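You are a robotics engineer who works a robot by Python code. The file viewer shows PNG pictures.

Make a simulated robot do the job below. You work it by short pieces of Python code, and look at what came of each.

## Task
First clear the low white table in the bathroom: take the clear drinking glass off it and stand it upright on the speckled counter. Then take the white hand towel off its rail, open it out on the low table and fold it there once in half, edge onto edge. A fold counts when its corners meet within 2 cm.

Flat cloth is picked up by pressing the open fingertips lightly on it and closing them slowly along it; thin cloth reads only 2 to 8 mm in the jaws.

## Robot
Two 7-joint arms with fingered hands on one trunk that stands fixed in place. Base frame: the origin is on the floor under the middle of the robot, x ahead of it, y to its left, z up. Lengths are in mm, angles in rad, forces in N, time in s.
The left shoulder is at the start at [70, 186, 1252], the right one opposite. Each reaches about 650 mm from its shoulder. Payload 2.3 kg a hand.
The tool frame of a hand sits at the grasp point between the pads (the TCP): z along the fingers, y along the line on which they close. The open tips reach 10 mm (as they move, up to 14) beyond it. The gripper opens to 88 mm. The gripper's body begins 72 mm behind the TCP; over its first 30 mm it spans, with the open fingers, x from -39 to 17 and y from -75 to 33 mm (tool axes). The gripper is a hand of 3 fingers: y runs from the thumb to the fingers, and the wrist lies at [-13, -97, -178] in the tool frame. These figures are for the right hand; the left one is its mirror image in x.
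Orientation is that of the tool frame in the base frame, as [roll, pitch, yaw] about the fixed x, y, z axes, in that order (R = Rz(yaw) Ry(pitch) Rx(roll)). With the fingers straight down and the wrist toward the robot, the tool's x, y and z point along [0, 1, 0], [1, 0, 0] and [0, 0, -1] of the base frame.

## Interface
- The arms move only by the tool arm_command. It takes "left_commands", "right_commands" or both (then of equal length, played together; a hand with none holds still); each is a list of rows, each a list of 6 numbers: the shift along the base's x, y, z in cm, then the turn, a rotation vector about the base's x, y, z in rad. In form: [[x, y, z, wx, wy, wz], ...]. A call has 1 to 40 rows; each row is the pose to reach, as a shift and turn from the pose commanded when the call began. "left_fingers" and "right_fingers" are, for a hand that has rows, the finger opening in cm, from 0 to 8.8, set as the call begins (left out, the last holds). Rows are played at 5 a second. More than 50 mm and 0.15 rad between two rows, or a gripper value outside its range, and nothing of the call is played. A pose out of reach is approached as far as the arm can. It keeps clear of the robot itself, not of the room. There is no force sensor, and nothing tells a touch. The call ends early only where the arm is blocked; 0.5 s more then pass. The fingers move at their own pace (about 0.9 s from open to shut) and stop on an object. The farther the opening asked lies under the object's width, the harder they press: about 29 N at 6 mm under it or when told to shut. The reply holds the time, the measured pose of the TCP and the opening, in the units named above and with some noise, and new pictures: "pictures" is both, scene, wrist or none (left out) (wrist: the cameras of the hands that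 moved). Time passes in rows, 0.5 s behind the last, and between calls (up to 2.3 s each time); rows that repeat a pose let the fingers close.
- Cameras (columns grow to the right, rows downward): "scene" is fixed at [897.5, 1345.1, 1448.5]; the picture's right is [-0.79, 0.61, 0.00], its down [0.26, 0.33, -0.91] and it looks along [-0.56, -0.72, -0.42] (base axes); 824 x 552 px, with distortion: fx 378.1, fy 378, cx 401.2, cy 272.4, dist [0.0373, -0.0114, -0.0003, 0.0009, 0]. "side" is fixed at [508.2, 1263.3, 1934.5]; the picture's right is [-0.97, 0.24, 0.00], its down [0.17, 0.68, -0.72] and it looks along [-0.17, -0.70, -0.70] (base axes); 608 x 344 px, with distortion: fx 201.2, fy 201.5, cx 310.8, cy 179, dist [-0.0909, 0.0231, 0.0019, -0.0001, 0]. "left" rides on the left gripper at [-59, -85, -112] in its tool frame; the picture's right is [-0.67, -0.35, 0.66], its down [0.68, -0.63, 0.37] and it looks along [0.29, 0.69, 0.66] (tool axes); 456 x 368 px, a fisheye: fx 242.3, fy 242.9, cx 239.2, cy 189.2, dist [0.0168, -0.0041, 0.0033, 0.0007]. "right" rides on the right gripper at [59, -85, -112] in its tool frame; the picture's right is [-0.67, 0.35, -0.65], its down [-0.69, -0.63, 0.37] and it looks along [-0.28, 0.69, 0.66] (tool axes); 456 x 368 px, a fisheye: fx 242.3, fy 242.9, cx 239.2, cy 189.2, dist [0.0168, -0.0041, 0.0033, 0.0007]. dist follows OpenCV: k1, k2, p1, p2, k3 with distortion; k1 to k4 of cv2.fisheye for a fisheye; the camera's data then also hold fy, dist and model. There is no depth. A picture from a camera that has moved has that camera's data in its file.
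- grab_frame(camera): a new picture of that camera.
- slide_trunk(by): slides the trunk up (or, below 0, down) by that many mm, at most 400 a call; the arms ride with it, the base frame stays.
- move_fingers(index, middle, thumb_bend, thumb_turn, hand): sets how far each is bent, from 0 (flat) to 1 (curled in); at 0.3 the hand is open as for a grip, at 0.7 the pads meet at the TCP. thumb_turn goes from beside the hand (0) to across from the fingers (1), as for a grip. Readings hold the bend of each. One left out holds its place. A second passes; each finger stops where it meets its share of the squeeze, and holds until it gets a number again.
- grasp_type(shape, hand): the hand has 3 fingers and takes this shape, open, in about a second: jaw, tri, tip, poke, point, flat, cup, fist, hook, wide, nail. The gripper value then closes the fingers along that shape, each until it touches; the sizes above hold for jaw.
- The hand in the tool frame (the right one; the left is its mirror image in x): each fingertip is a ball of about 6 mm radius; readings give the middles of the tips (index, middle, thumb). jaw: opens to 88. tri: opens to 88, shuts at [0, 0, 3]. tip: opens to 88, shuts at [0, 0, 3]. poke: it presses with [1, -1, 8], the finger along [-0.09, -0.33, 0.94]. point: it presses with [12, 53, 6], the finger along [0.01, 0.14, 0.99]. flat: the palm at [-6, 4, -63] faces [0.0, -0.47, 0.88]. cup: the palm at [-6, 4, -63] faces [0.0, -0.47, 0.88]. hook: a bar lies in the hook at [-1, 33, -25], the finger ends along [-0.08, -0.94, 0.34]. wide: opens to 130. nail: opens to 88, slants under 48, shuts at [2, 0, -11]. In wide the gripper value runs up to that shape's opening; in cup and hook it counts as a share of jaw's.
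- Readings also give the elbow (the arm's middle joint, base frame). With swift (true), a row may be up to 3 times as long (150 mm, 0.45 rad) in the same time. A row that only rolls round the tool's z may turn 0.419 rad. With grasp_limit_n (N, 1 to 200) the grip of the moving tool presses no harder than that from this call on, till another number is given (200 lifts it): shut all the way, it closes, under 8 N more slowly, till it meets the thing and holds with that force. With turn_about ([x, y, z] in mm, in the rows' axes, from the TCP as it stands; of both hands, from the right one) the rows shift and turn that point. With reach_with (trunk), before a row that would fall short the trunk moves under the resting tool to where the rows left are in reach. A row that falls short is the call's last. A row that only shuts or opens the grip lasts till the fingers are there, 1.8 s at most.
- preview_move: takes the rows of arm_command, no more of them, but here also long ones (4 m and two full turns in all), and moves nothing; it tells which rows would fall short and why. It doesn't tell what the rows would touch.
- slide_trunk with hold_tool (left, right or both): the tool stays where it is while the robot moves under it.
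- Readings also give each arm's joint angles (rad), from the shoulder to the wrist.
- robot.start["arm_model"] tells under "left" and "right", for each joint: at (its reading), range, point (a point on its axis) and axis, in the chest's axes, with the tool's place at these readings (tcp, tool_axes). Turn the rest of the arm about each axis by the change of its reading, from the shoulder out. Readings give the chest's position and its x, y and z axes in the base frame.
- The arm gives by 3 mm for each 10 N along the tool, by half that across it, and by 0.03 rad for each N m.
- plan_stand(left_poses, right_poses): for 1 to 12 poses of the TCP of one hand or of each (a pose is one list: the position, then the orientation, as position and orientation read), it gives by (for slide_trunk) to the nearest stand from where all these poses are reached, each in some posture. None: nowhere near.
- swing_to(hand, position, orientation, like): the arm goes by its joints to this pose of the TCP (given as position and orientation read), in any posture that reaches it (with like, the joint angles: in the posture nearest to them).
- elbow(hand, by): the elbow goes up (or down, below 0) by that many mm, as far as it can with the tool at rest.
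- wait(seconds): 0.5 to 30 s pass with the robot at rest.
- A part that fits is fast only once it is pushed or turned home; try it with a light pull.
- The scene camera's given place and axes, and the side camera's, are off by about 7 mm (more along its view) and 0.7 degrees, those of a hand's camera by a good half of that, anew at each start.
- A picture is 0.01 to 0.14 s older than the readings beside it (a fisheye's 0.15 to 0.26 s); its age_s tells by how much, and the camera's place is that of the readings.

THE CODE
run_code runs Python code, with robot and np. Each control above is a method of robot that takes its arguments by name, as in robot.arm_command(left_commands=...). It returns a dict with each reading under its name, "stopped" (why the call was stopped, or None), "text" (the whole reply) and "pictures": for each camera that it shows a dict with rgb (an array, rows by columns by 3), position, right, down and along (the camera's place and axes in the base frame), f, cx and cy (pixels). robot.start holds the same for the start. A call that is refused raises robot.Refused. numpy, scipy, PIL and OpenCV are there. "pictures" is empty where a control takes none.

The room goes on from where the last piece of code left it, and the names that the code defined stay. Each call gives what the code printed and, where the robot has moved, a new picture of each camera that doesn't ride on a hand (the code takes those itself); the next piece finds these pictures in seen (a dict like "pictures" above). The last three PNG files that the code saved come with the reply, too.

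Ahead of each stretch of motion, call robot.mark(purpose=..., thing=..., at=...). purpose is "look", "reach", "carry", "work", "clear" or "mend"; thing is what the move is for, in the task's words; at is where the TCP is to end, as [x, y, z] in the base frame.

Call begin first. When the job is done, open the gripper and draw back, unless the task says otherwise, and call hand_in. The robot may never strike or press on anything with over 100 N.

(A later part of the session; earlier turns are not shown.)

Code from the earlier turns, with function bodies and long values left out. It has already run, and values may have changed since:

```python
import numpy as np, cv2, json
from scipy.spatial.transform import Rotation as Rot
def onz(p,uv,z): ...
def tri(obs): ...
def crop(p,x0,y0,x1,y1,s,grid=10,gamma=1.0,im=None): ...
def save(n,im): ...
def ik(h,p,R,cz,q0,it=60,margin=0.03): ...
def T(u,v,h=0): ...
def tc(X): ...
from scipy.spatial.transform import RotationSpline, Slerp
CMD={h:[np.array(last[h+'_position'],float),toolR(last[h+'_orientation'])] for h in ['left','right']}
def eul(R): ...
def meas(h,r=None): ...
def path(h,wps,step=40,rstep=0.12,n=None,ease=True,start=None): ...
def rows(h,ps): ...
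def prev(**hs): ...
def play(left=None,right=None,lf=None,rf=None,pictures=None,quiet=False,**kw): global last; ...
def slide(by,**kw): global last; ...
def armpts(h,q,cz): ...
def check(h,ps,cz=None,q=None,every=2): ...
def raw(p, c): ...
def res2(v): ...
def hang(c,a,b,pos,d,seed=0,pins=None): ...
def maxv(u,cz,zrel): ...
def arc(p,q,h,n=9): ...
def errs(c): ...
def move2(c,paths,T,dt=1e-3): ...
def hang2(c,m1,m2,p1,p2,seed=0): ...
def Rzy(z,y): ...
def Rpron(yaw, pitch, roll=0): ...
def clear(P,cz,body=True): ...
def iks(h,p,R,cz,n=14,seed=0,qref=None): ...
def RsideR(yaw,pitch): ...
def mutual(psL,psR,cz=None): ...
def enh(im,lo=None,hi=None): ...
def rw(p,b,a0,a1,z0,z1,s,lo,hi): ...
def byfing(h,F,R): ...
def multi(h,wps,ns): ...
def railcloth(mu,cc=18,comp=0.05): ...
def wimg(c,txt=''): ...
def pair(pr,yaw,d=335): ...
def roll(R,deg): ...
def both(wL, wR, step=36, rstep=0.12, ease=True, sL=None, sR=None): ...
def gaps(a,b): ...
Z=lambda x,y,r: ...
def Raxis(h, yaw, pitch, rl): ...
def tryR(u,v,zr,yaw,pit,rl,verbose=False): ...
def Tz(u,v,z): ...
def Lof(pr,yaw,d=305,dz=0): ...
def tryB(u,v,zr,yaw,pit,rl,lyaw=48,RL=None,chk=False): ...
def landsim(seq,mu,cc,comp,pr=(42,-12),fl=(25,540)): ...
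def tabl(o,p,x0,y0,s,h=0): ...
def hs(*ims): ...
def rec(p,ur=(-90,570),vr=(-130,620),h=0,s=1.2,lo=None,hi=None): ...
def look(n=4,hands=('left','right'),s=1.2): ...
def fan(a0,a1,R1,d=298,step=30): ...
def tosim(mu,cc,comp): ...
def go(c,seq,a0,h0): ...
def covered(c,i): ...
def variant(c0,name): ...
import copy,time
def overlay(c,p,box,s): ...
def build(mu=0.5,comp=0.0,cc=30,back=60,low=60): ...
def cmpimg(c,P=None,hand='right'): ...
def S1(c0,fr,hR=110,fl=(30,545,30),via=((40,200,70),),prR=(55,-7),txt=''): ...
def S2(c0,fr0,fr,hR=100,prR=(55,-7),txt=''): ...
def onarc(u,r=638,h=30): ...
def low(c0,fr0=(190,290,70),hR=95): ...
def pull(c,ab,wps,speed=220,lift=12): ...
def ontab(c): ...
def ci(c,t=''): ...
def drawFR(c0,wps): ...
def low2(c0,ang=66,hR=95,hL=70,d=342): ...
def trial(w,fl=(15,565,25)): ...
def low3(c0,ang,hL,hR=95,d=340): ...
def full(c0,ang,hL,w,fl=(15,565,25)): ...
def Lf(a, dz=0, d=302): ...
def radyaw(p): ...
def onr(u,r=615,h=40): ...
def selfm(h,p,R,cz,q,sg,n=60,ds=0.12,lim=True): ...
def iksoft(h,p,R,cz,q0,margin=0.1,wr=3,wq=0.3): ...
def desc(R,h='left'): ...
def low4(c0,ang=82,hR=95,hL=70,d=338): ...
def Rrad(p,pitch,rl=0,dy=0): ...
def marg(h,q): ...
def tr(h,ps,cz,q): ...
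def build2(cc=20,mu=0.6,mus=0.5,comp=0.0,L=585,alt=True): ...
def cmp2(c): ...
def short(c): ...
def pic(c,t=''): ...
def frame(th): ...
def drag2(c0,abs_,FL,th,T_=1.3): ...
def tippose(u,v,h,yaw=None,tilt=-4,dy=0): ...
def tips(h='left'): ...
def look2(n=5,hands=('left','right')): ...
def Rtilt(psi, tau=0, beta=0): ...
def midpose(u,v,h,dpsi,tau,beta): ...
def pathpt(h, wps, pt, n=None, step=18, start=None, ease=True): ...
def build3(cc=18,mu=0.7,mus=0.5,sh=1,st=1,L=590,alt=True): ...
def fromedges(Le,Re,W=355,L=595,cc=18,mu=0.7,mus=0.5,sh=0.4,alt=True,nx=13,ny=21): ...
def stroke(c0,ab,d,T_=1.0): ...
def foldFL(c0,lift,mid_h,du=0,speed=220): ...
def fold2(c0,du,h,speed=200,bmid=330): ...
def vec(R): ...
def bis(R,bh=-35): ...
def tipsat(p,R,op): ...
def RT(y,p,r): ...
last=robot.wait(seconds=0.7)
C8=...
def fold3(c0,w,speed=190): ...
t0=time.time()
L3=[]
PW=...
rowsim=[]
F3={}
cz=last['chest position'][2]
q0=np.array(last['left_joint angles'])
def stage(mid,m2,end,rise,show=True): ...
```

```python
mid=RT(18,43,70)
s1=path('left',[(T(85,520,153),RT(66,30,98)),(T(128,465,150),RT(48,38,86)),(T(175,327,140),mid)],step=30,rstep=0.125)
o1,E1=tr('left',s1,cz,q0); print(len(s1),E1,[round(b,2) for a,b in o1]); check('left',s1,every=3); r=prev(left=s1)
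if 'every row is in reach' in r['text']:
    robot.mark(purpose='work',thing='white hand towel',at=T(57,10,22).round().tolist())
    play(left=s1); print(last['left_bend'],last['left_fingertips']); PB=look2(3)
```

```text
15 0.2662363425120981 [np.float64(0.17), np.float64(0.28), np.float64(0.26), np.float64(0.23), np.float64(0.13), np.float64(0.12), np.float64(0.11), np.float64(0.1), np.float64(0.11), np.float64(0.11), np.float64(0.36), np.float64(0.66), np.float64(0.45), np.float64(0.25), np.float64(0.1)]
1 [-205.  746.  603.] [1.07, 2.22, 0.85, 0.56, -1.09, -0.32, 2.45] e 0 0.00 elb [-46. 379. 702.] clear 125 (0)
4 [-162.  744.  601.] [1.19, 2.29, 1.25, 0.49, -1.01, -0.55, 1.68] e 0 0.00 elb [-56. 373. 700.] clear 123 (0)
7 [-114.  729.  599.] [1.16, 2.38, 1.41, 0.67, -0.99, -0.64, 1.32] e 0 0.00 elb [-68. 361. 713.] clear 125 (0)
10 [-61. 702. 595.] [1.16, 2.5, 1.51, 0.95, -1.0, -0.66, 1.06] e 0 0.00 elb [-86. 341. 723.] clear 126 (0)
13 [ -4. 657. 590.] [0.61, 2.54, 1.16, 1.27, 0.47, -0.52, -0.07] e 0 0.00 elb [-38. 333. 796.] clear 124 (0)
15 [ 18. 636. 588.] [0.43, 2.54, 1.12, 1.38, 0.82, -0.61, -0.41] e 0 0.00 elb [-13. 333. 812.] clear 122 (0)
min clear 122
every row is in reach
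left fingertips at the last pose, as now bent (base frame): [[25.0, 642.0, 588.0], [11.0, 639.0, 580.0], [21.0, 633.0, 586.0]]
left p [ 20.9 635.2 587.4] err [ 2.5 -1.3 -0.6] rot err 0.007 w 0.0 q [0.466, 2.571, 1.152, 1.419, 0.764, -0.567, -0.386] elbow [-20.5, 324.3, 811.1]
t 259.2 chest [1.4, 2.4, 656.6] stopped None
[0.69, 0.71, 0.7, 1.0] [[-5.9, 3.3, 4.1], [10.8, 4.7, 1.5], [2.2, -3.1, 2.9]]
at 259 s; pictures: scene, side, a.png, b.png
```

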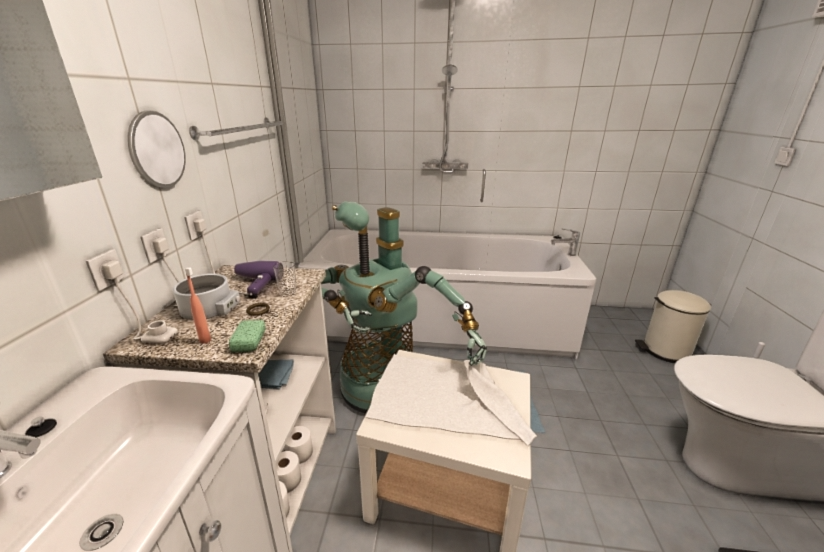

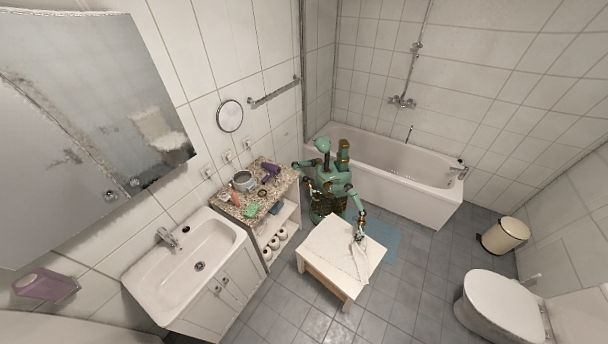

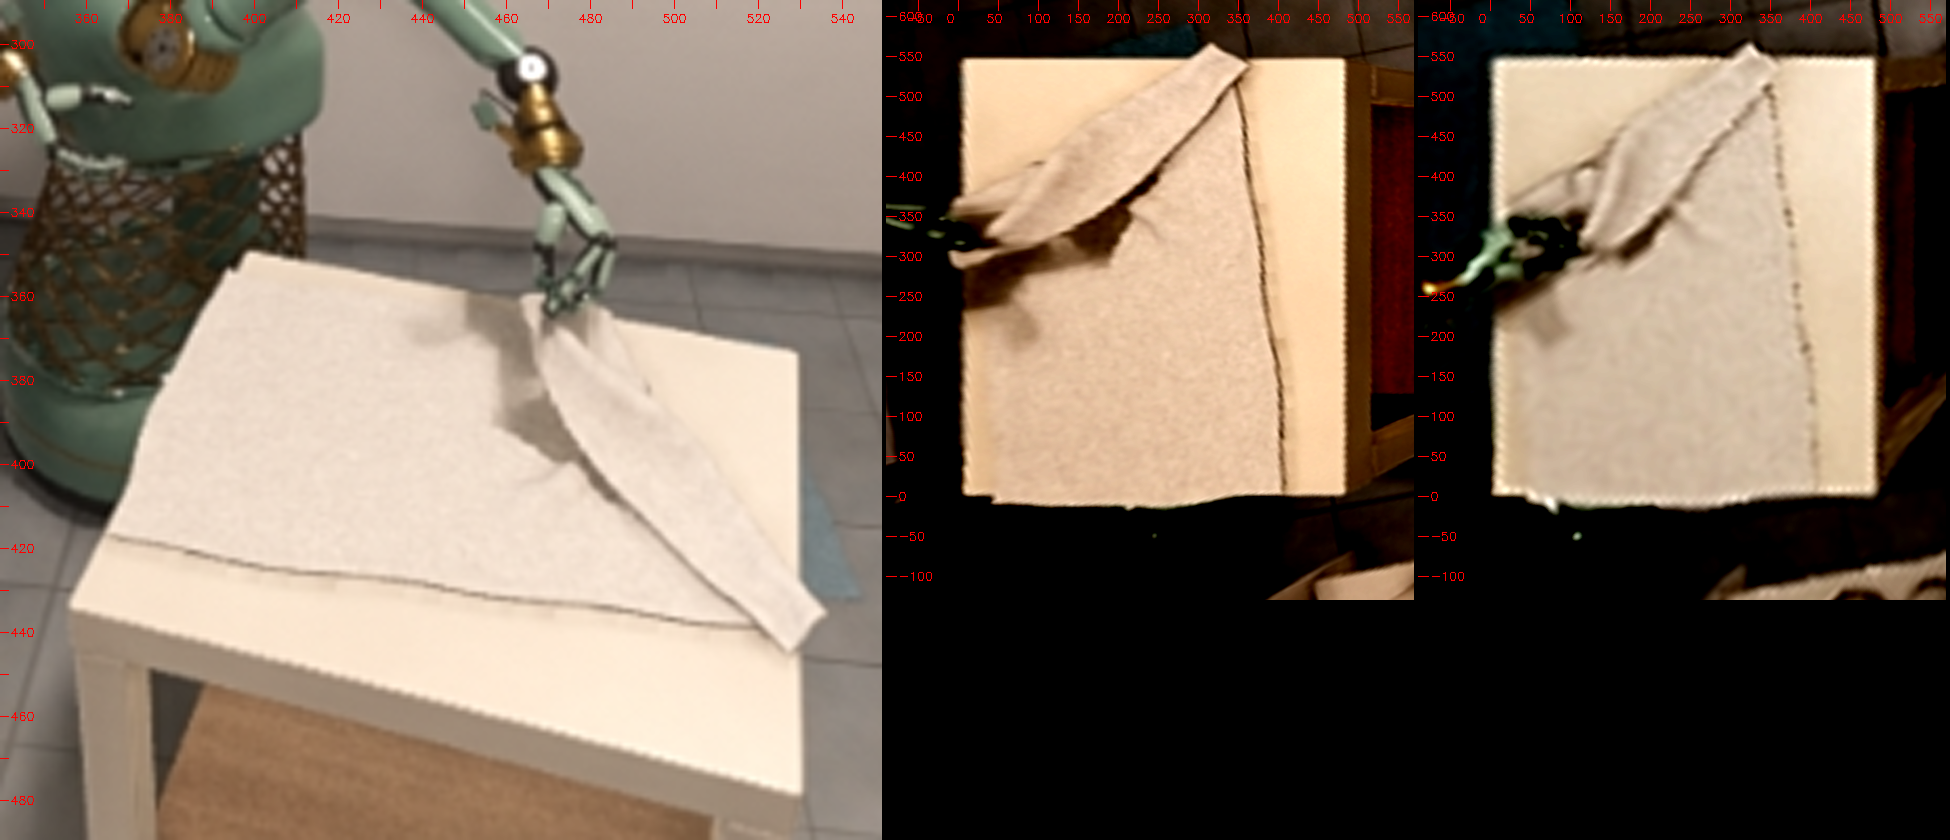

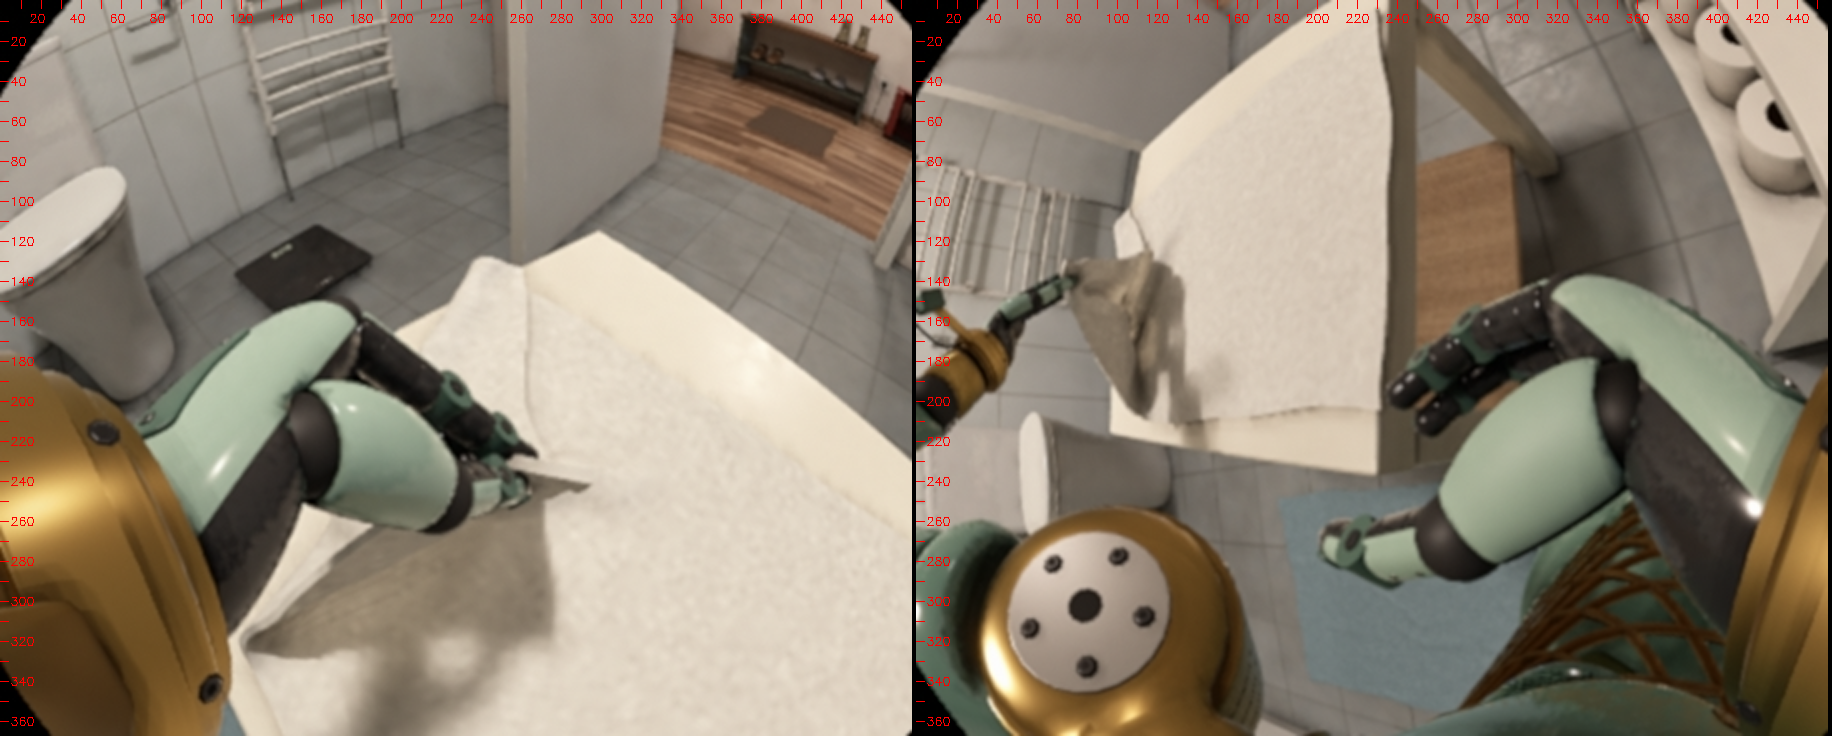

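```python
qr=np.array(last['right_joint angles'])
for c_ in (660,760,840): X,r_,p,R=armpts('right',qr,c_); cl=clear(X,c_)-r_; print(c_,cl.min().round(0),cl.argmin())
slide(180,hold_tool='left')
cz=last['chest position'][2]; q0=np.array(last['left_joint angles']); print(cz,q0.tolist(),last['left_elbow'])
for m2,end in [(RT(-8,42,70),RT(-28,34,78)),(RT(-10,45,65),RT(-32,38,68)),(RT(-5,42,75),RT(-20,34,85))]:
    s2=path('left',[(T(150,165,112),m2),(T(70,45,50),end),(T(57,10,22),end)],step=28); o2,E2=tr('left',s2,cz,q0)
    print(vec(end),len(s2),'E %.0f dq %.2f'%(E2,max(b for a,b in o2)),o2[-1][0].round(2).tolist(),min(mutual(s2,[tuple(CMD['right'])]*len(s2)))); check('left',s2,every=0)
    print(robot.preview_move(left_commands=rows('left',s2))['text'][:200])
```

```text
660 38.0 5
760 38.0 5
840 38.0 5
left p [ 20.1 636.6 587. ] err [ 1.7  0.1 -1. ] rot err 0.007 w 0.0 q [1.279, 2.384, 0.859, 1.335, 0.777, -0.175, -0.906] elbow [-83.9, 356.9, 867.2]
right p [156.4 183.9 768.9] err [ 1.6  2.7 -1.1] rot err 0.007 w 45.6 q [1.646, 0.099, 1.593, 2.033, -1.4, -0.569, 2.084] elbow [297.2, -185.6, 851.8]
t 262.6 chest [1.4, 3.9, 836.8] stopped None
836.8 [1.279, 2.384, 0.859, 1.335, 0.777, -0.175, -0.906] [-83.9, 356.9, 867.2]
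x(130,-50) y(32,-7) z(-64,-39) 15 E 0 dq 0.44 [1.7, 2.54, -0.05, 1.83, 1.19, -0.75, -2.34] 180
min clear 4
every row is in reach
left fingertips at the last pose, as now bent (base frame): [[111.0, 309.0, 471.0], [102.0, 313.0, 462.0], [103.0, 305.0, 468.0]]
x(114,-43) y(23,-2) z(-70,-47) 15 E 0 dq 0.36 [1.65, 2.54, 0.05, 1.88, 1.14, -0.63, -2.5] 178
min clear 8
every row is in reach
left fingertips at the last pose, as now bent (base frame): [[111.0, 307.0, 471.0], [103.0, 315.0, 462.0], [103.0, 305.0, 467.0]]
x(149,-52) y(43,-12) z(-55,-36) 15 E 0 dq 0.69 [1.73, 2.54, -0.14, 1.89, 1.42, -0.83, -2.37] 172
min clear -1
every row is in reach
left fingertips at the last pose, as now bent (base frame): [[111.0, 310.0, 471.0], [101.0, 312.0, 461.0], [104.0, 305.0, 468.0]]
at 263 s; pictures: scene, side
```

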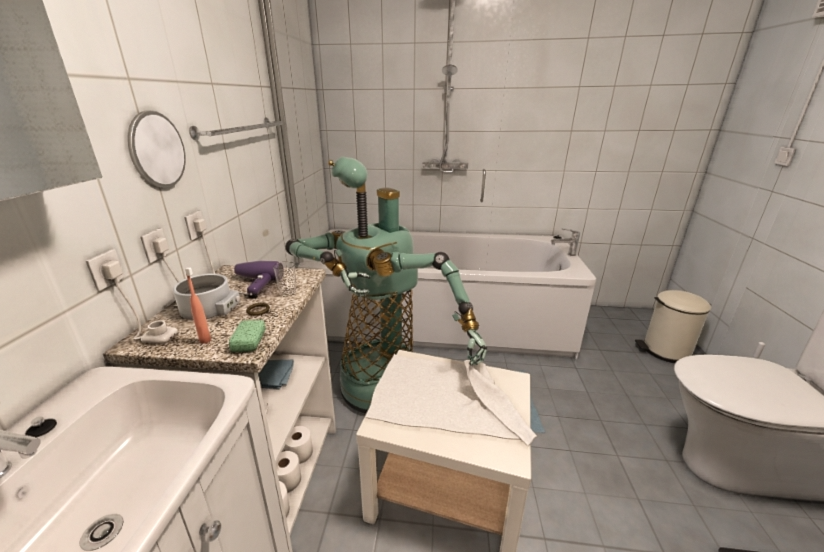

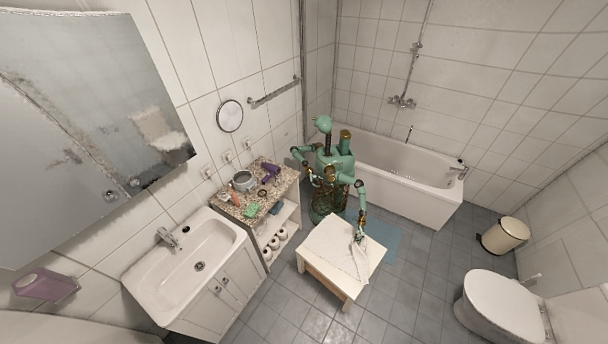

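```python
m2,end=RT(-10,45,65),RT(-32,38,68)
s2a=path('left',[(T(168,240,126),RT(3,44,67)),(T(145,150,105),RT(-13,44,65))],step=26); r=prev(left=s2a)
if 'every row is in reach' in r['text']:
    play(left=s2a); PB=look2(3)
```

```text
every row is in reach
left fingertips at the last pose, as now bent (base frame): [[104.0, 475.0, 553.0], [93.0, 479.0, 546.0], [96.0, 470.0, 550.0]]
left p [ 95.6 473.5 552. ] err [ 1.1 -0.4 -1. ] rot err 0.003 w 0.0 q [1.276, 2.576, 0.771, 1.922, 1.124, -0.251, -1.923] elbow [-110.7, 320.8, 871.7]
t 265.0 chest [0.4, 1.5, 833.8] stopped None
at 265 s; pictures: scene, side, a.png, b.png
```

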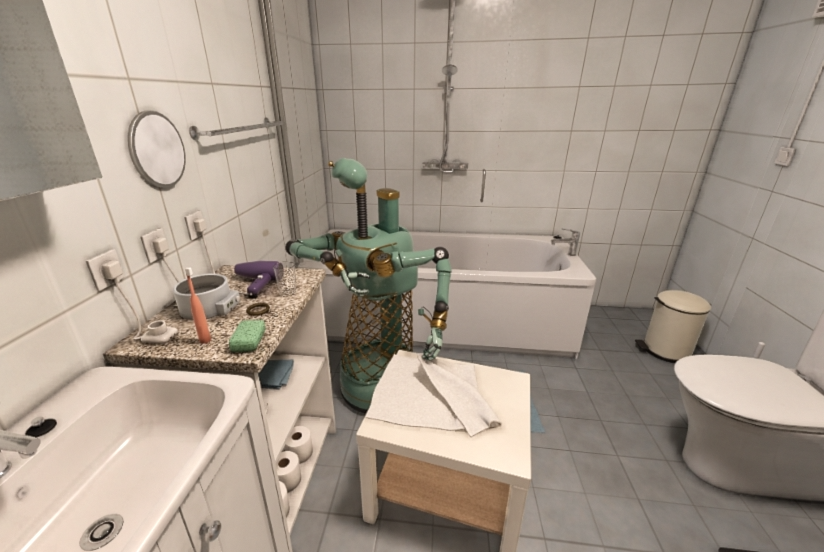

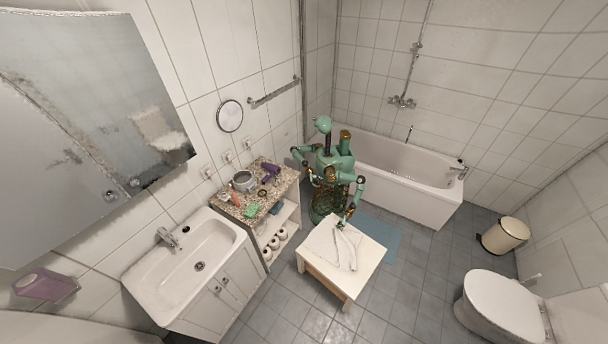

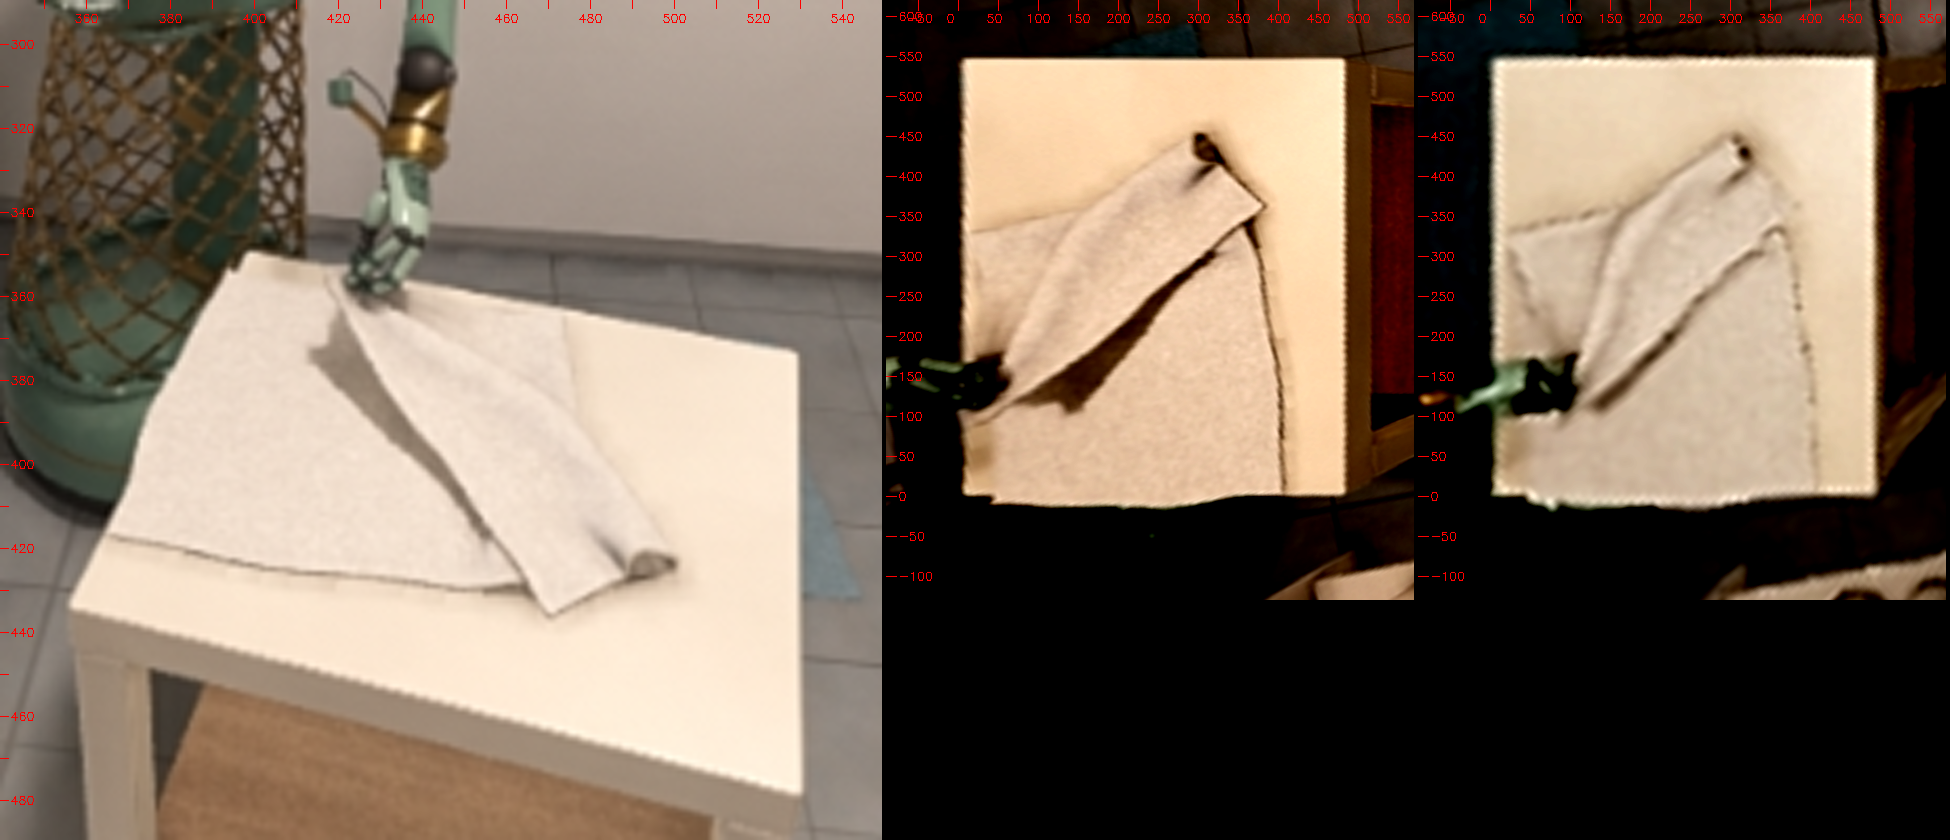

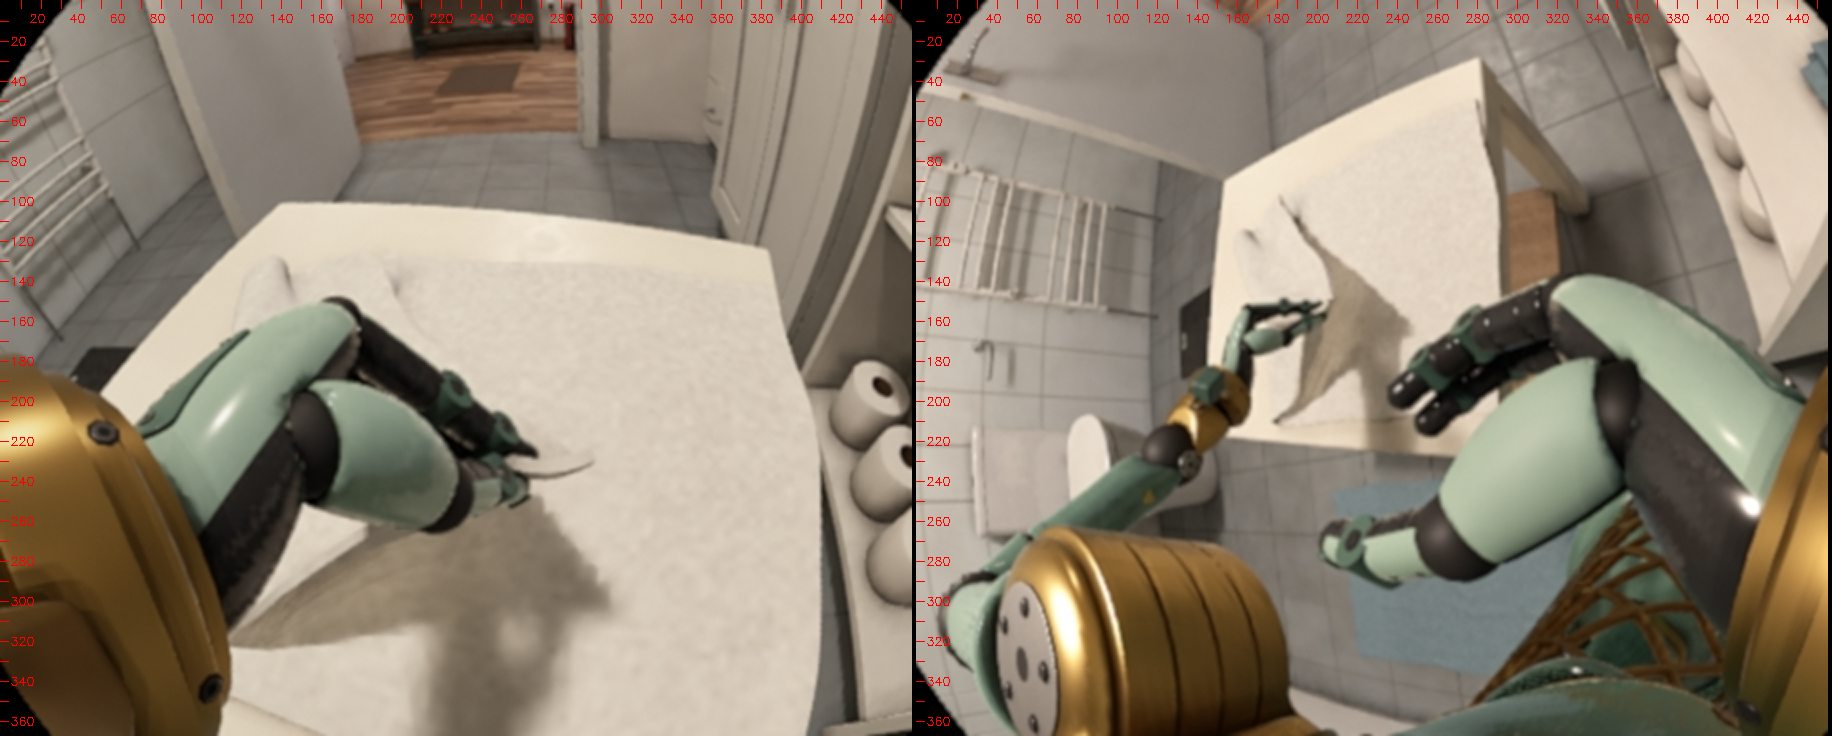

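```python
s2b=path('left',[(T(125,70,80),RT(-25,41,66)),(T(72,32,42),end)],step=22); r=prev(left=s2b); check('left',s2b,every=3)
if 'every row is in reach' in r['text']:
    play(left=s2b); PB=look2(4)
```

```text
every row is in reach
left fingertips at the last pose, as now bent (base frame): [[111.0, 334.0, 491.0], [102.0, 341.0, 482.0], [103.0, 332.0, 487.0]]
1 [100. 465. 551.] [1.25, 2.54, 0.74, 1.93, 1.21, -0.3, -2.0] e 0 0.00 elb [-105.  329.  874.] clear 88 (0)
4 [123. 408. 533.] [1.34, 2.54, 0.6, 2.03, 1.28, -0.35, -2.29] e 0 0.00 elb [-110.  327.  856.] clear 70 (0)
7 [112. 352. 503.] [1.47, 2.53, 0.32, 1.98, 1.13, -0.51, -2.35] e 0 0.00 elb [-114.  323.  830.] clear 41 (0)
9 [102. 335. 490.] [1.52, 2.53, 0.21, 1.92, 1.06, -0.59, -2.34] e 0 0.00 elb [-115.  321.  820.] clear 28 (0)
min clear 28
left p [103.5 334.  490.3] err [ 1.9 -1.3  0.3] rot err 0.005 w 0.0 q [1.501, 2.361, 0.089, 1.925, 1.274, -0.763, -2.47] elbow [-93.7, 346.3, 820.3]
t 267.5 chest [1.4, 2.1, 835.9] stopped None
at 268 s; pictures: scene, side, a.png, b.png
```

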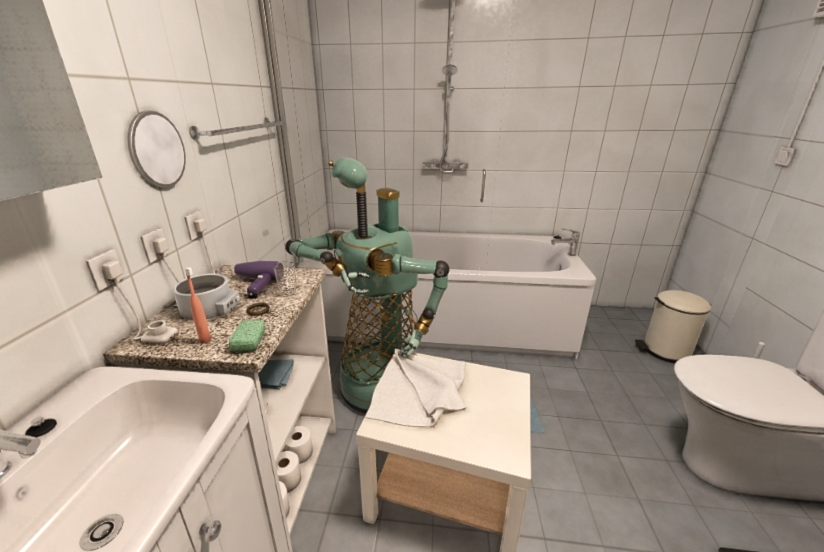

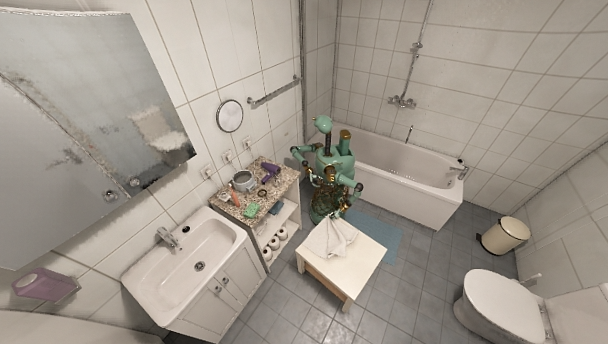

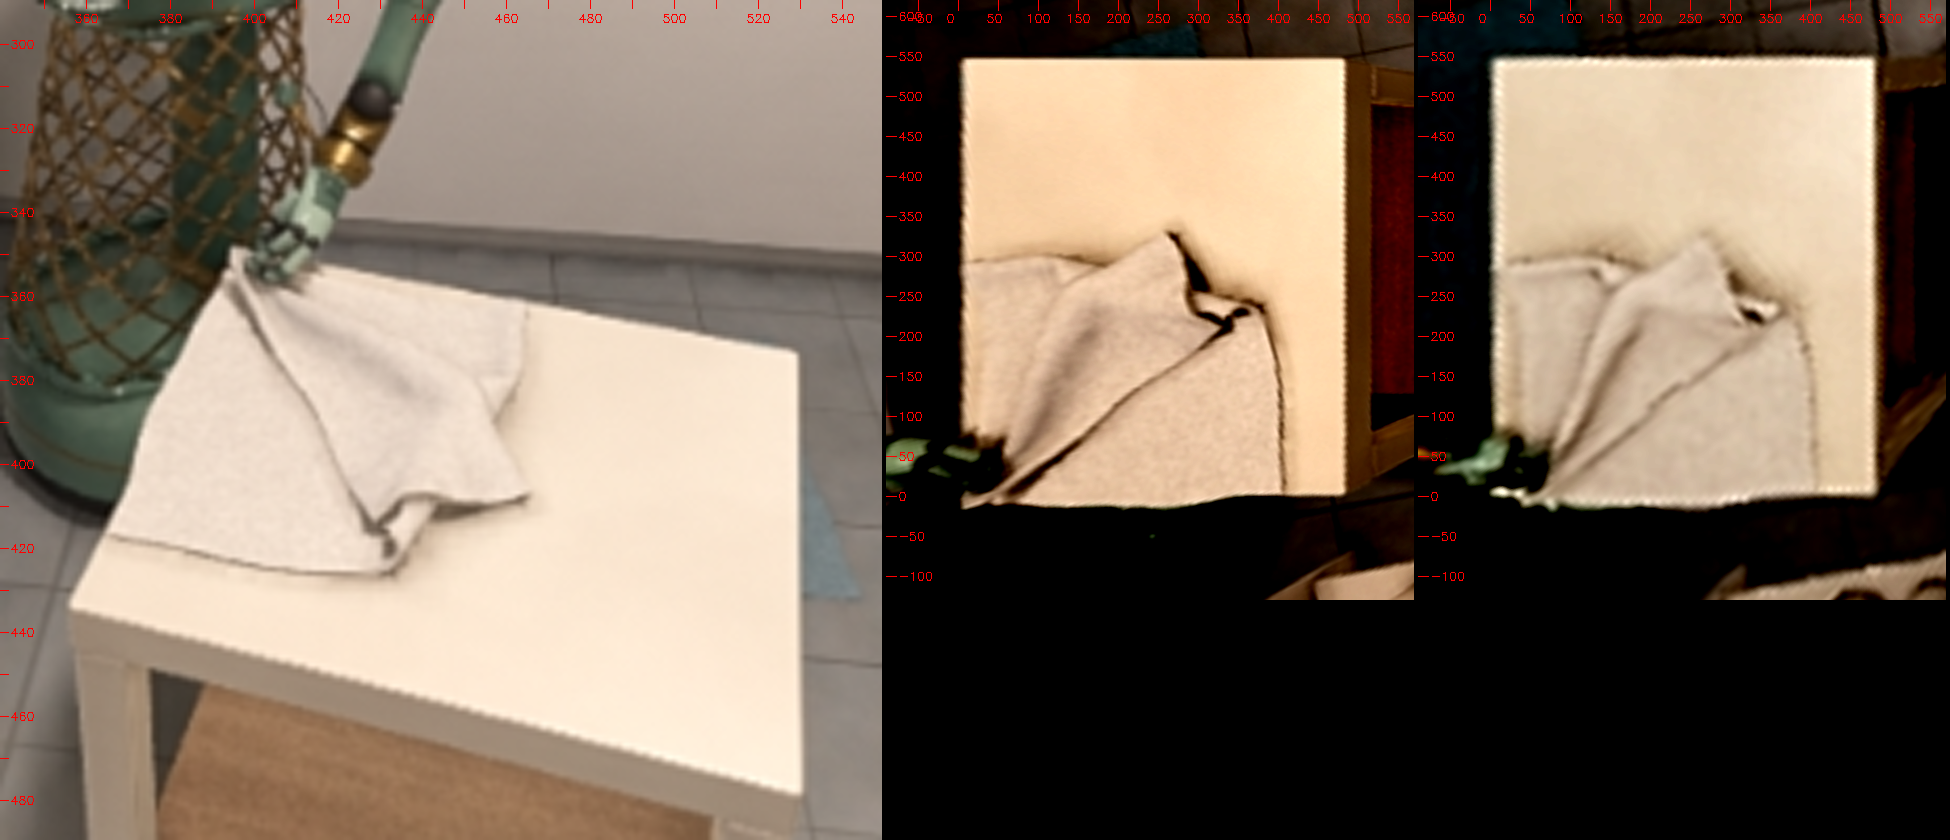

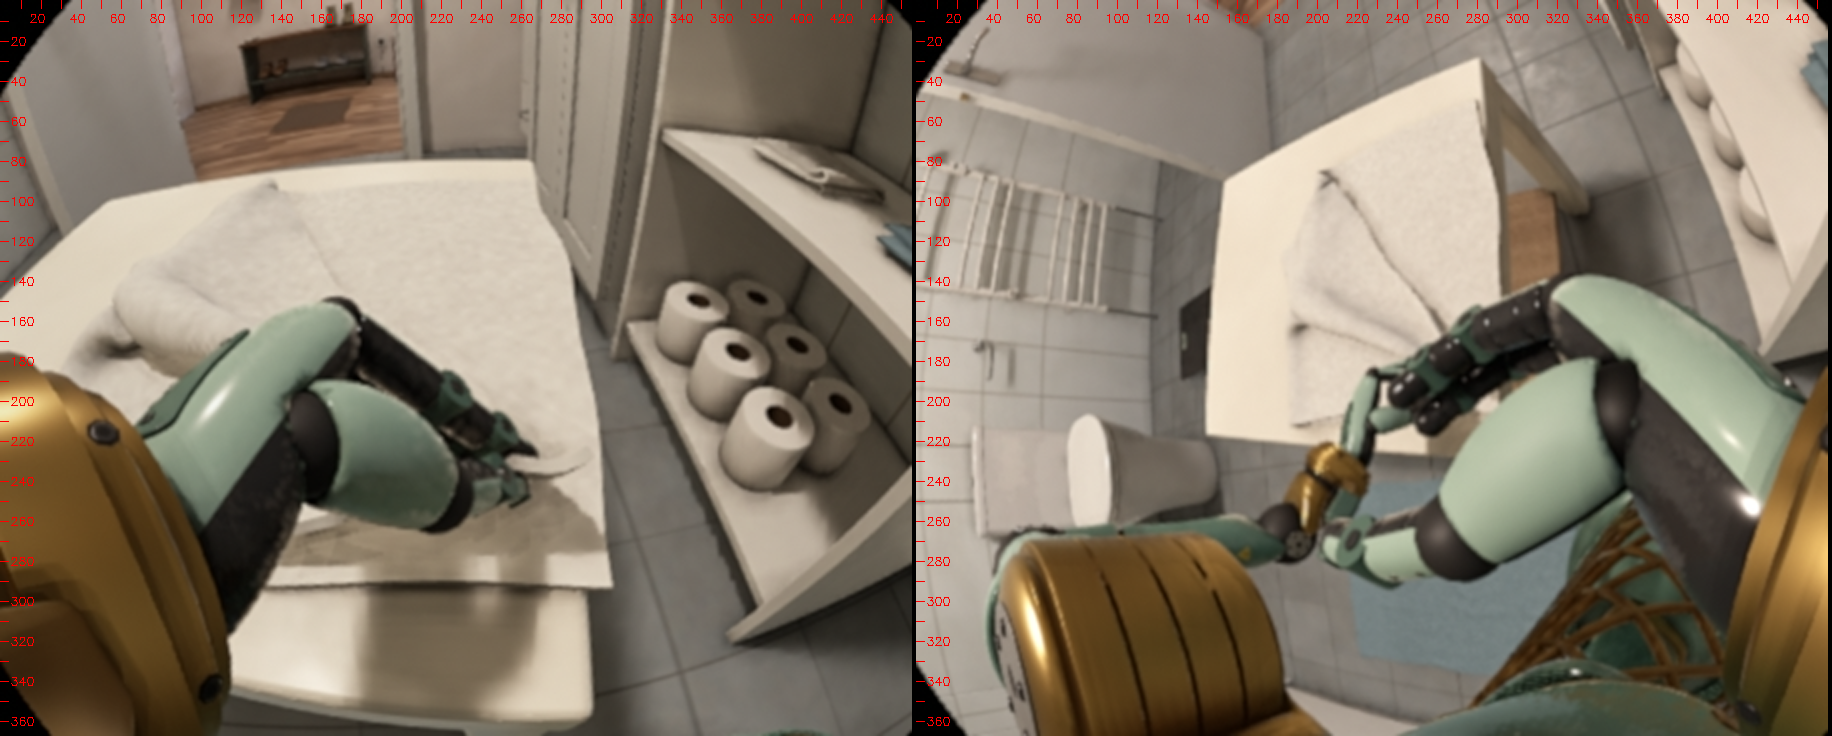

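```python
save('a.png',hs(crop(PB['scene'],405,375,480,435,12),crop(PB['side'],315,225,365,265,18)))
save('b.png',hs(crop(PB['left'],190,190,330,330,6),crop(PB['right'],170,70,270,190,7)))
NLw=onz(PB['left'],(306,293),452); print('NL',tc(NLw),'B',tc(onz(PB['left'],(297,361),448)),'edge',tc(onz(PB['left'],(293,300),448)),tc(onz(PB['left'],(220,289),452)),tc(onz(PB['left'],(140,290),452)),tc(onz(PB['left'],(298,205),452)))
X=tri([(PB['left'],(297,227)),(PB['scene'],(394,348.5))]); print('FL tip',tc(X[0]),X[1], (X[0]-meas('left')[0])@meas('left')[1])
print(tc(meas('left')[0]),vec(meas('left')[1]))
```

```text
NL [49.5 -9.3  4. ] B [ 1.  -0.5  0. ] edge [45.9 -0.1  0. ] [52.5 52.8  4. ] [ 45.8 113.2   4. ] [134.3 -12.6   4. ]
FL tip [72.8  3.4 54.7] [array([ 1.7, -0.4]), array([0.2, 0.1])] [-26.1 -10.5   7.9]
[72.8 29.9 42.3] x(114,-43) y(23,-2) z(-69,-47)
at 268 s; pictures: a.png, b.png
```

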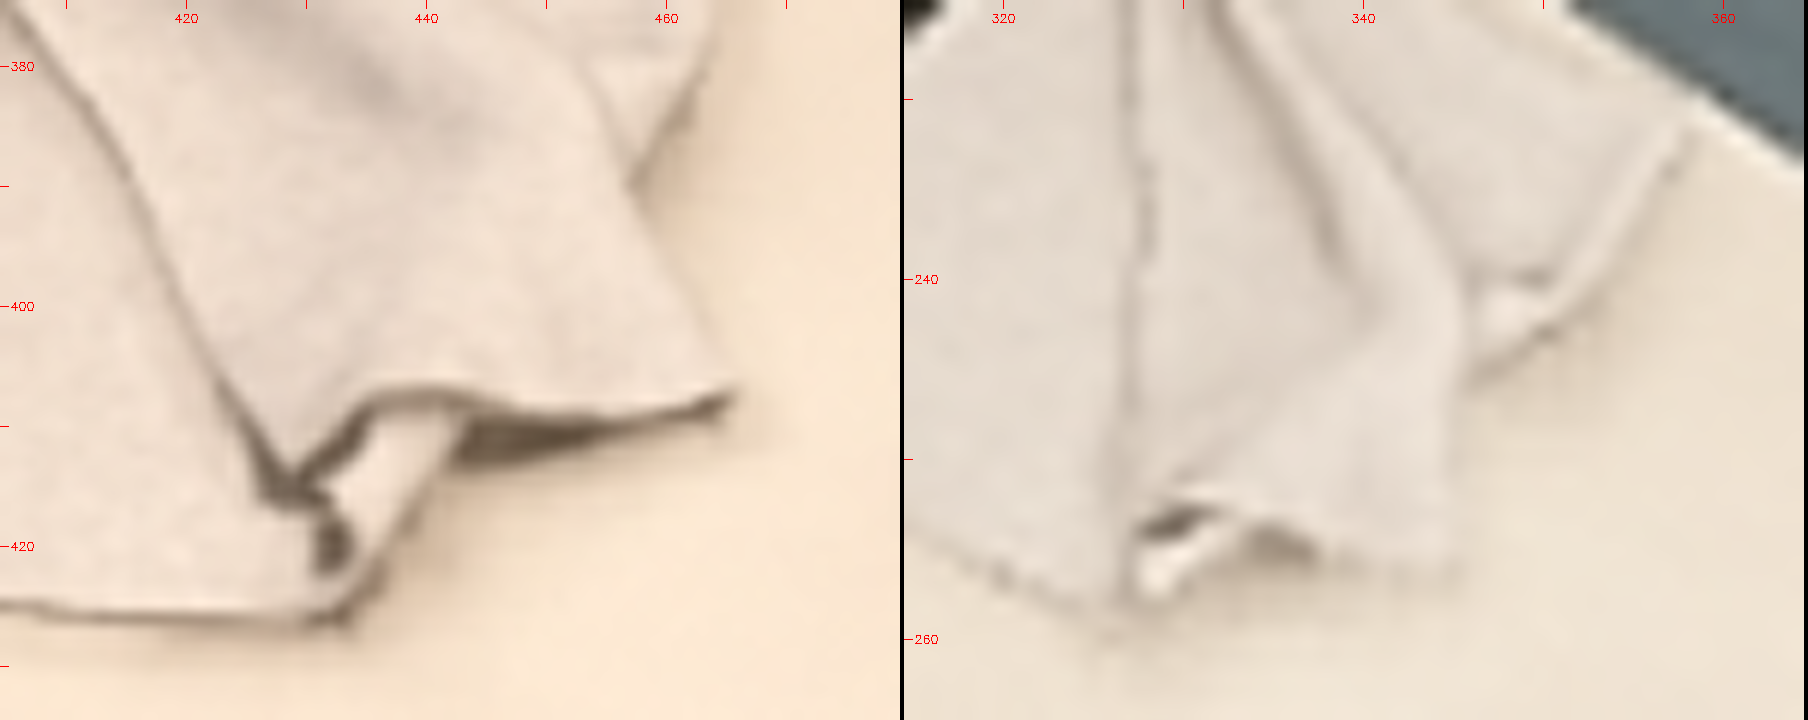

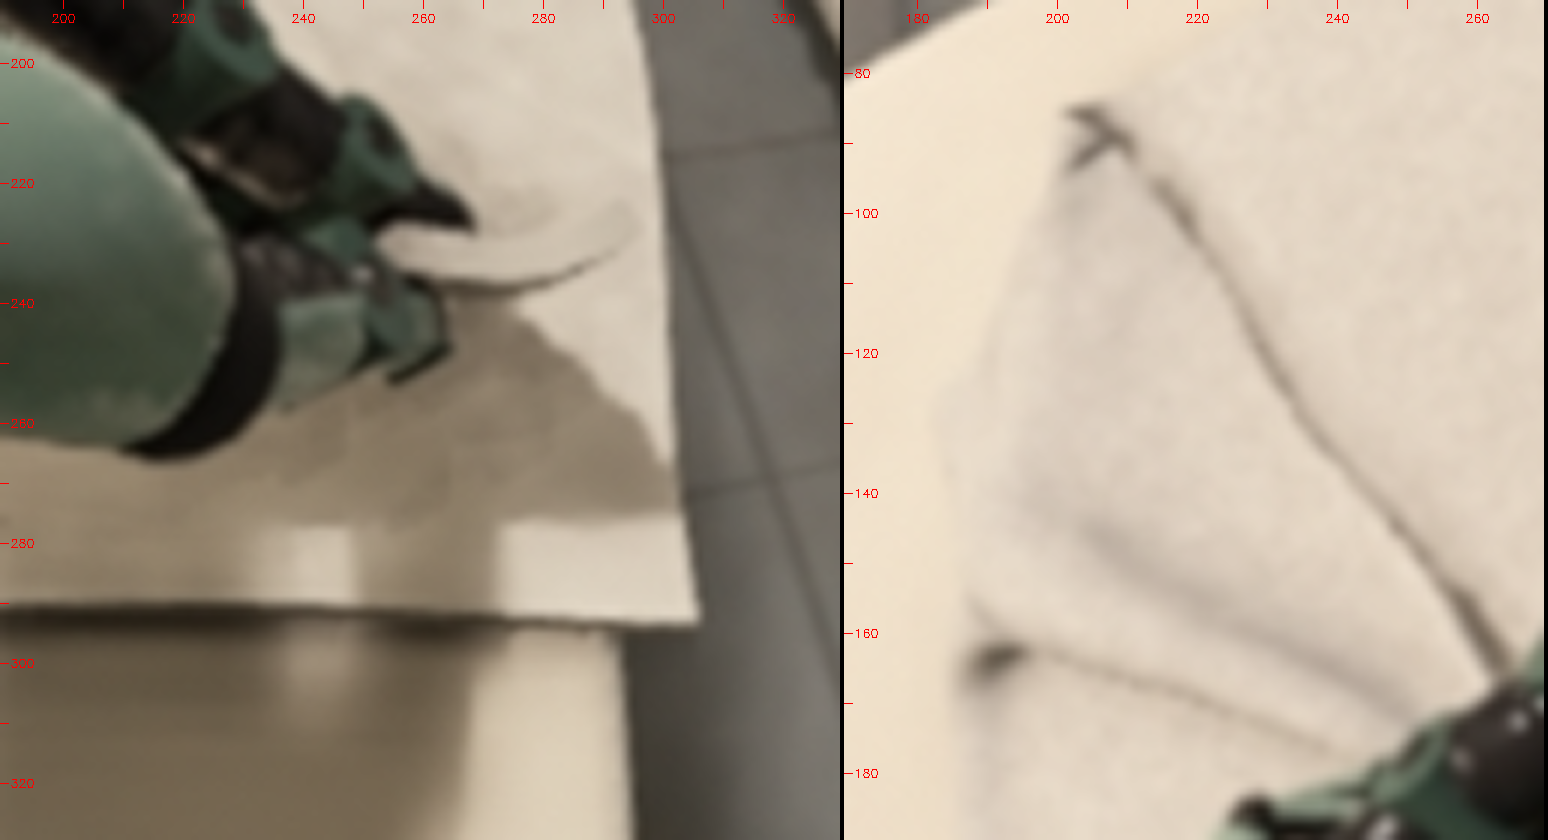

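```python
PE=T(56,22,30)
ps=path('left',[(PE,end)],n=3,ease=False); play(left=ps)
robot.mark(purpose='clear',thing='white hand towel',at=PE.round().tolist())
play(left=[(PE,end)],lf=48); print(tc(tips()).round(1).tolist())
PB=look2(3); save('b.png',hs(crop(PB['left'],120,120,360,368,4),crop(PB['scene'],385,335,480,435,9.8)))
```

```text
left p [ 96.  317.  478.7] err [ 1.8 -1.   0.7] rot err 0.005 w 0.0 q [1.576, 2.365, -0.038, 1.902, 1.293, -0.819, -2.539] elbow [-94.3, 344.0, 811.8]
t 268.7 chest [1.3, 2.4, 835.6] stopped None
left p [ 96.2 317.  478.6] err [ 2.  -1.   0.6] rot err 0.004 w 49.7 q [1.578, 2.363, -0.038, 1.901, 1.293, -0.819, -2.538] elbow [-91.3, 344.9, 809.8]
t 270.1 chest [1.4, 2.4, 835.7] stopped None
[[87.8, 25.5, 30.1], [82.2, 35.2, 21.0], [28.9, 6.0, 29.7]]
at 270 s; pictures: scene, side, a.png, b.png
```

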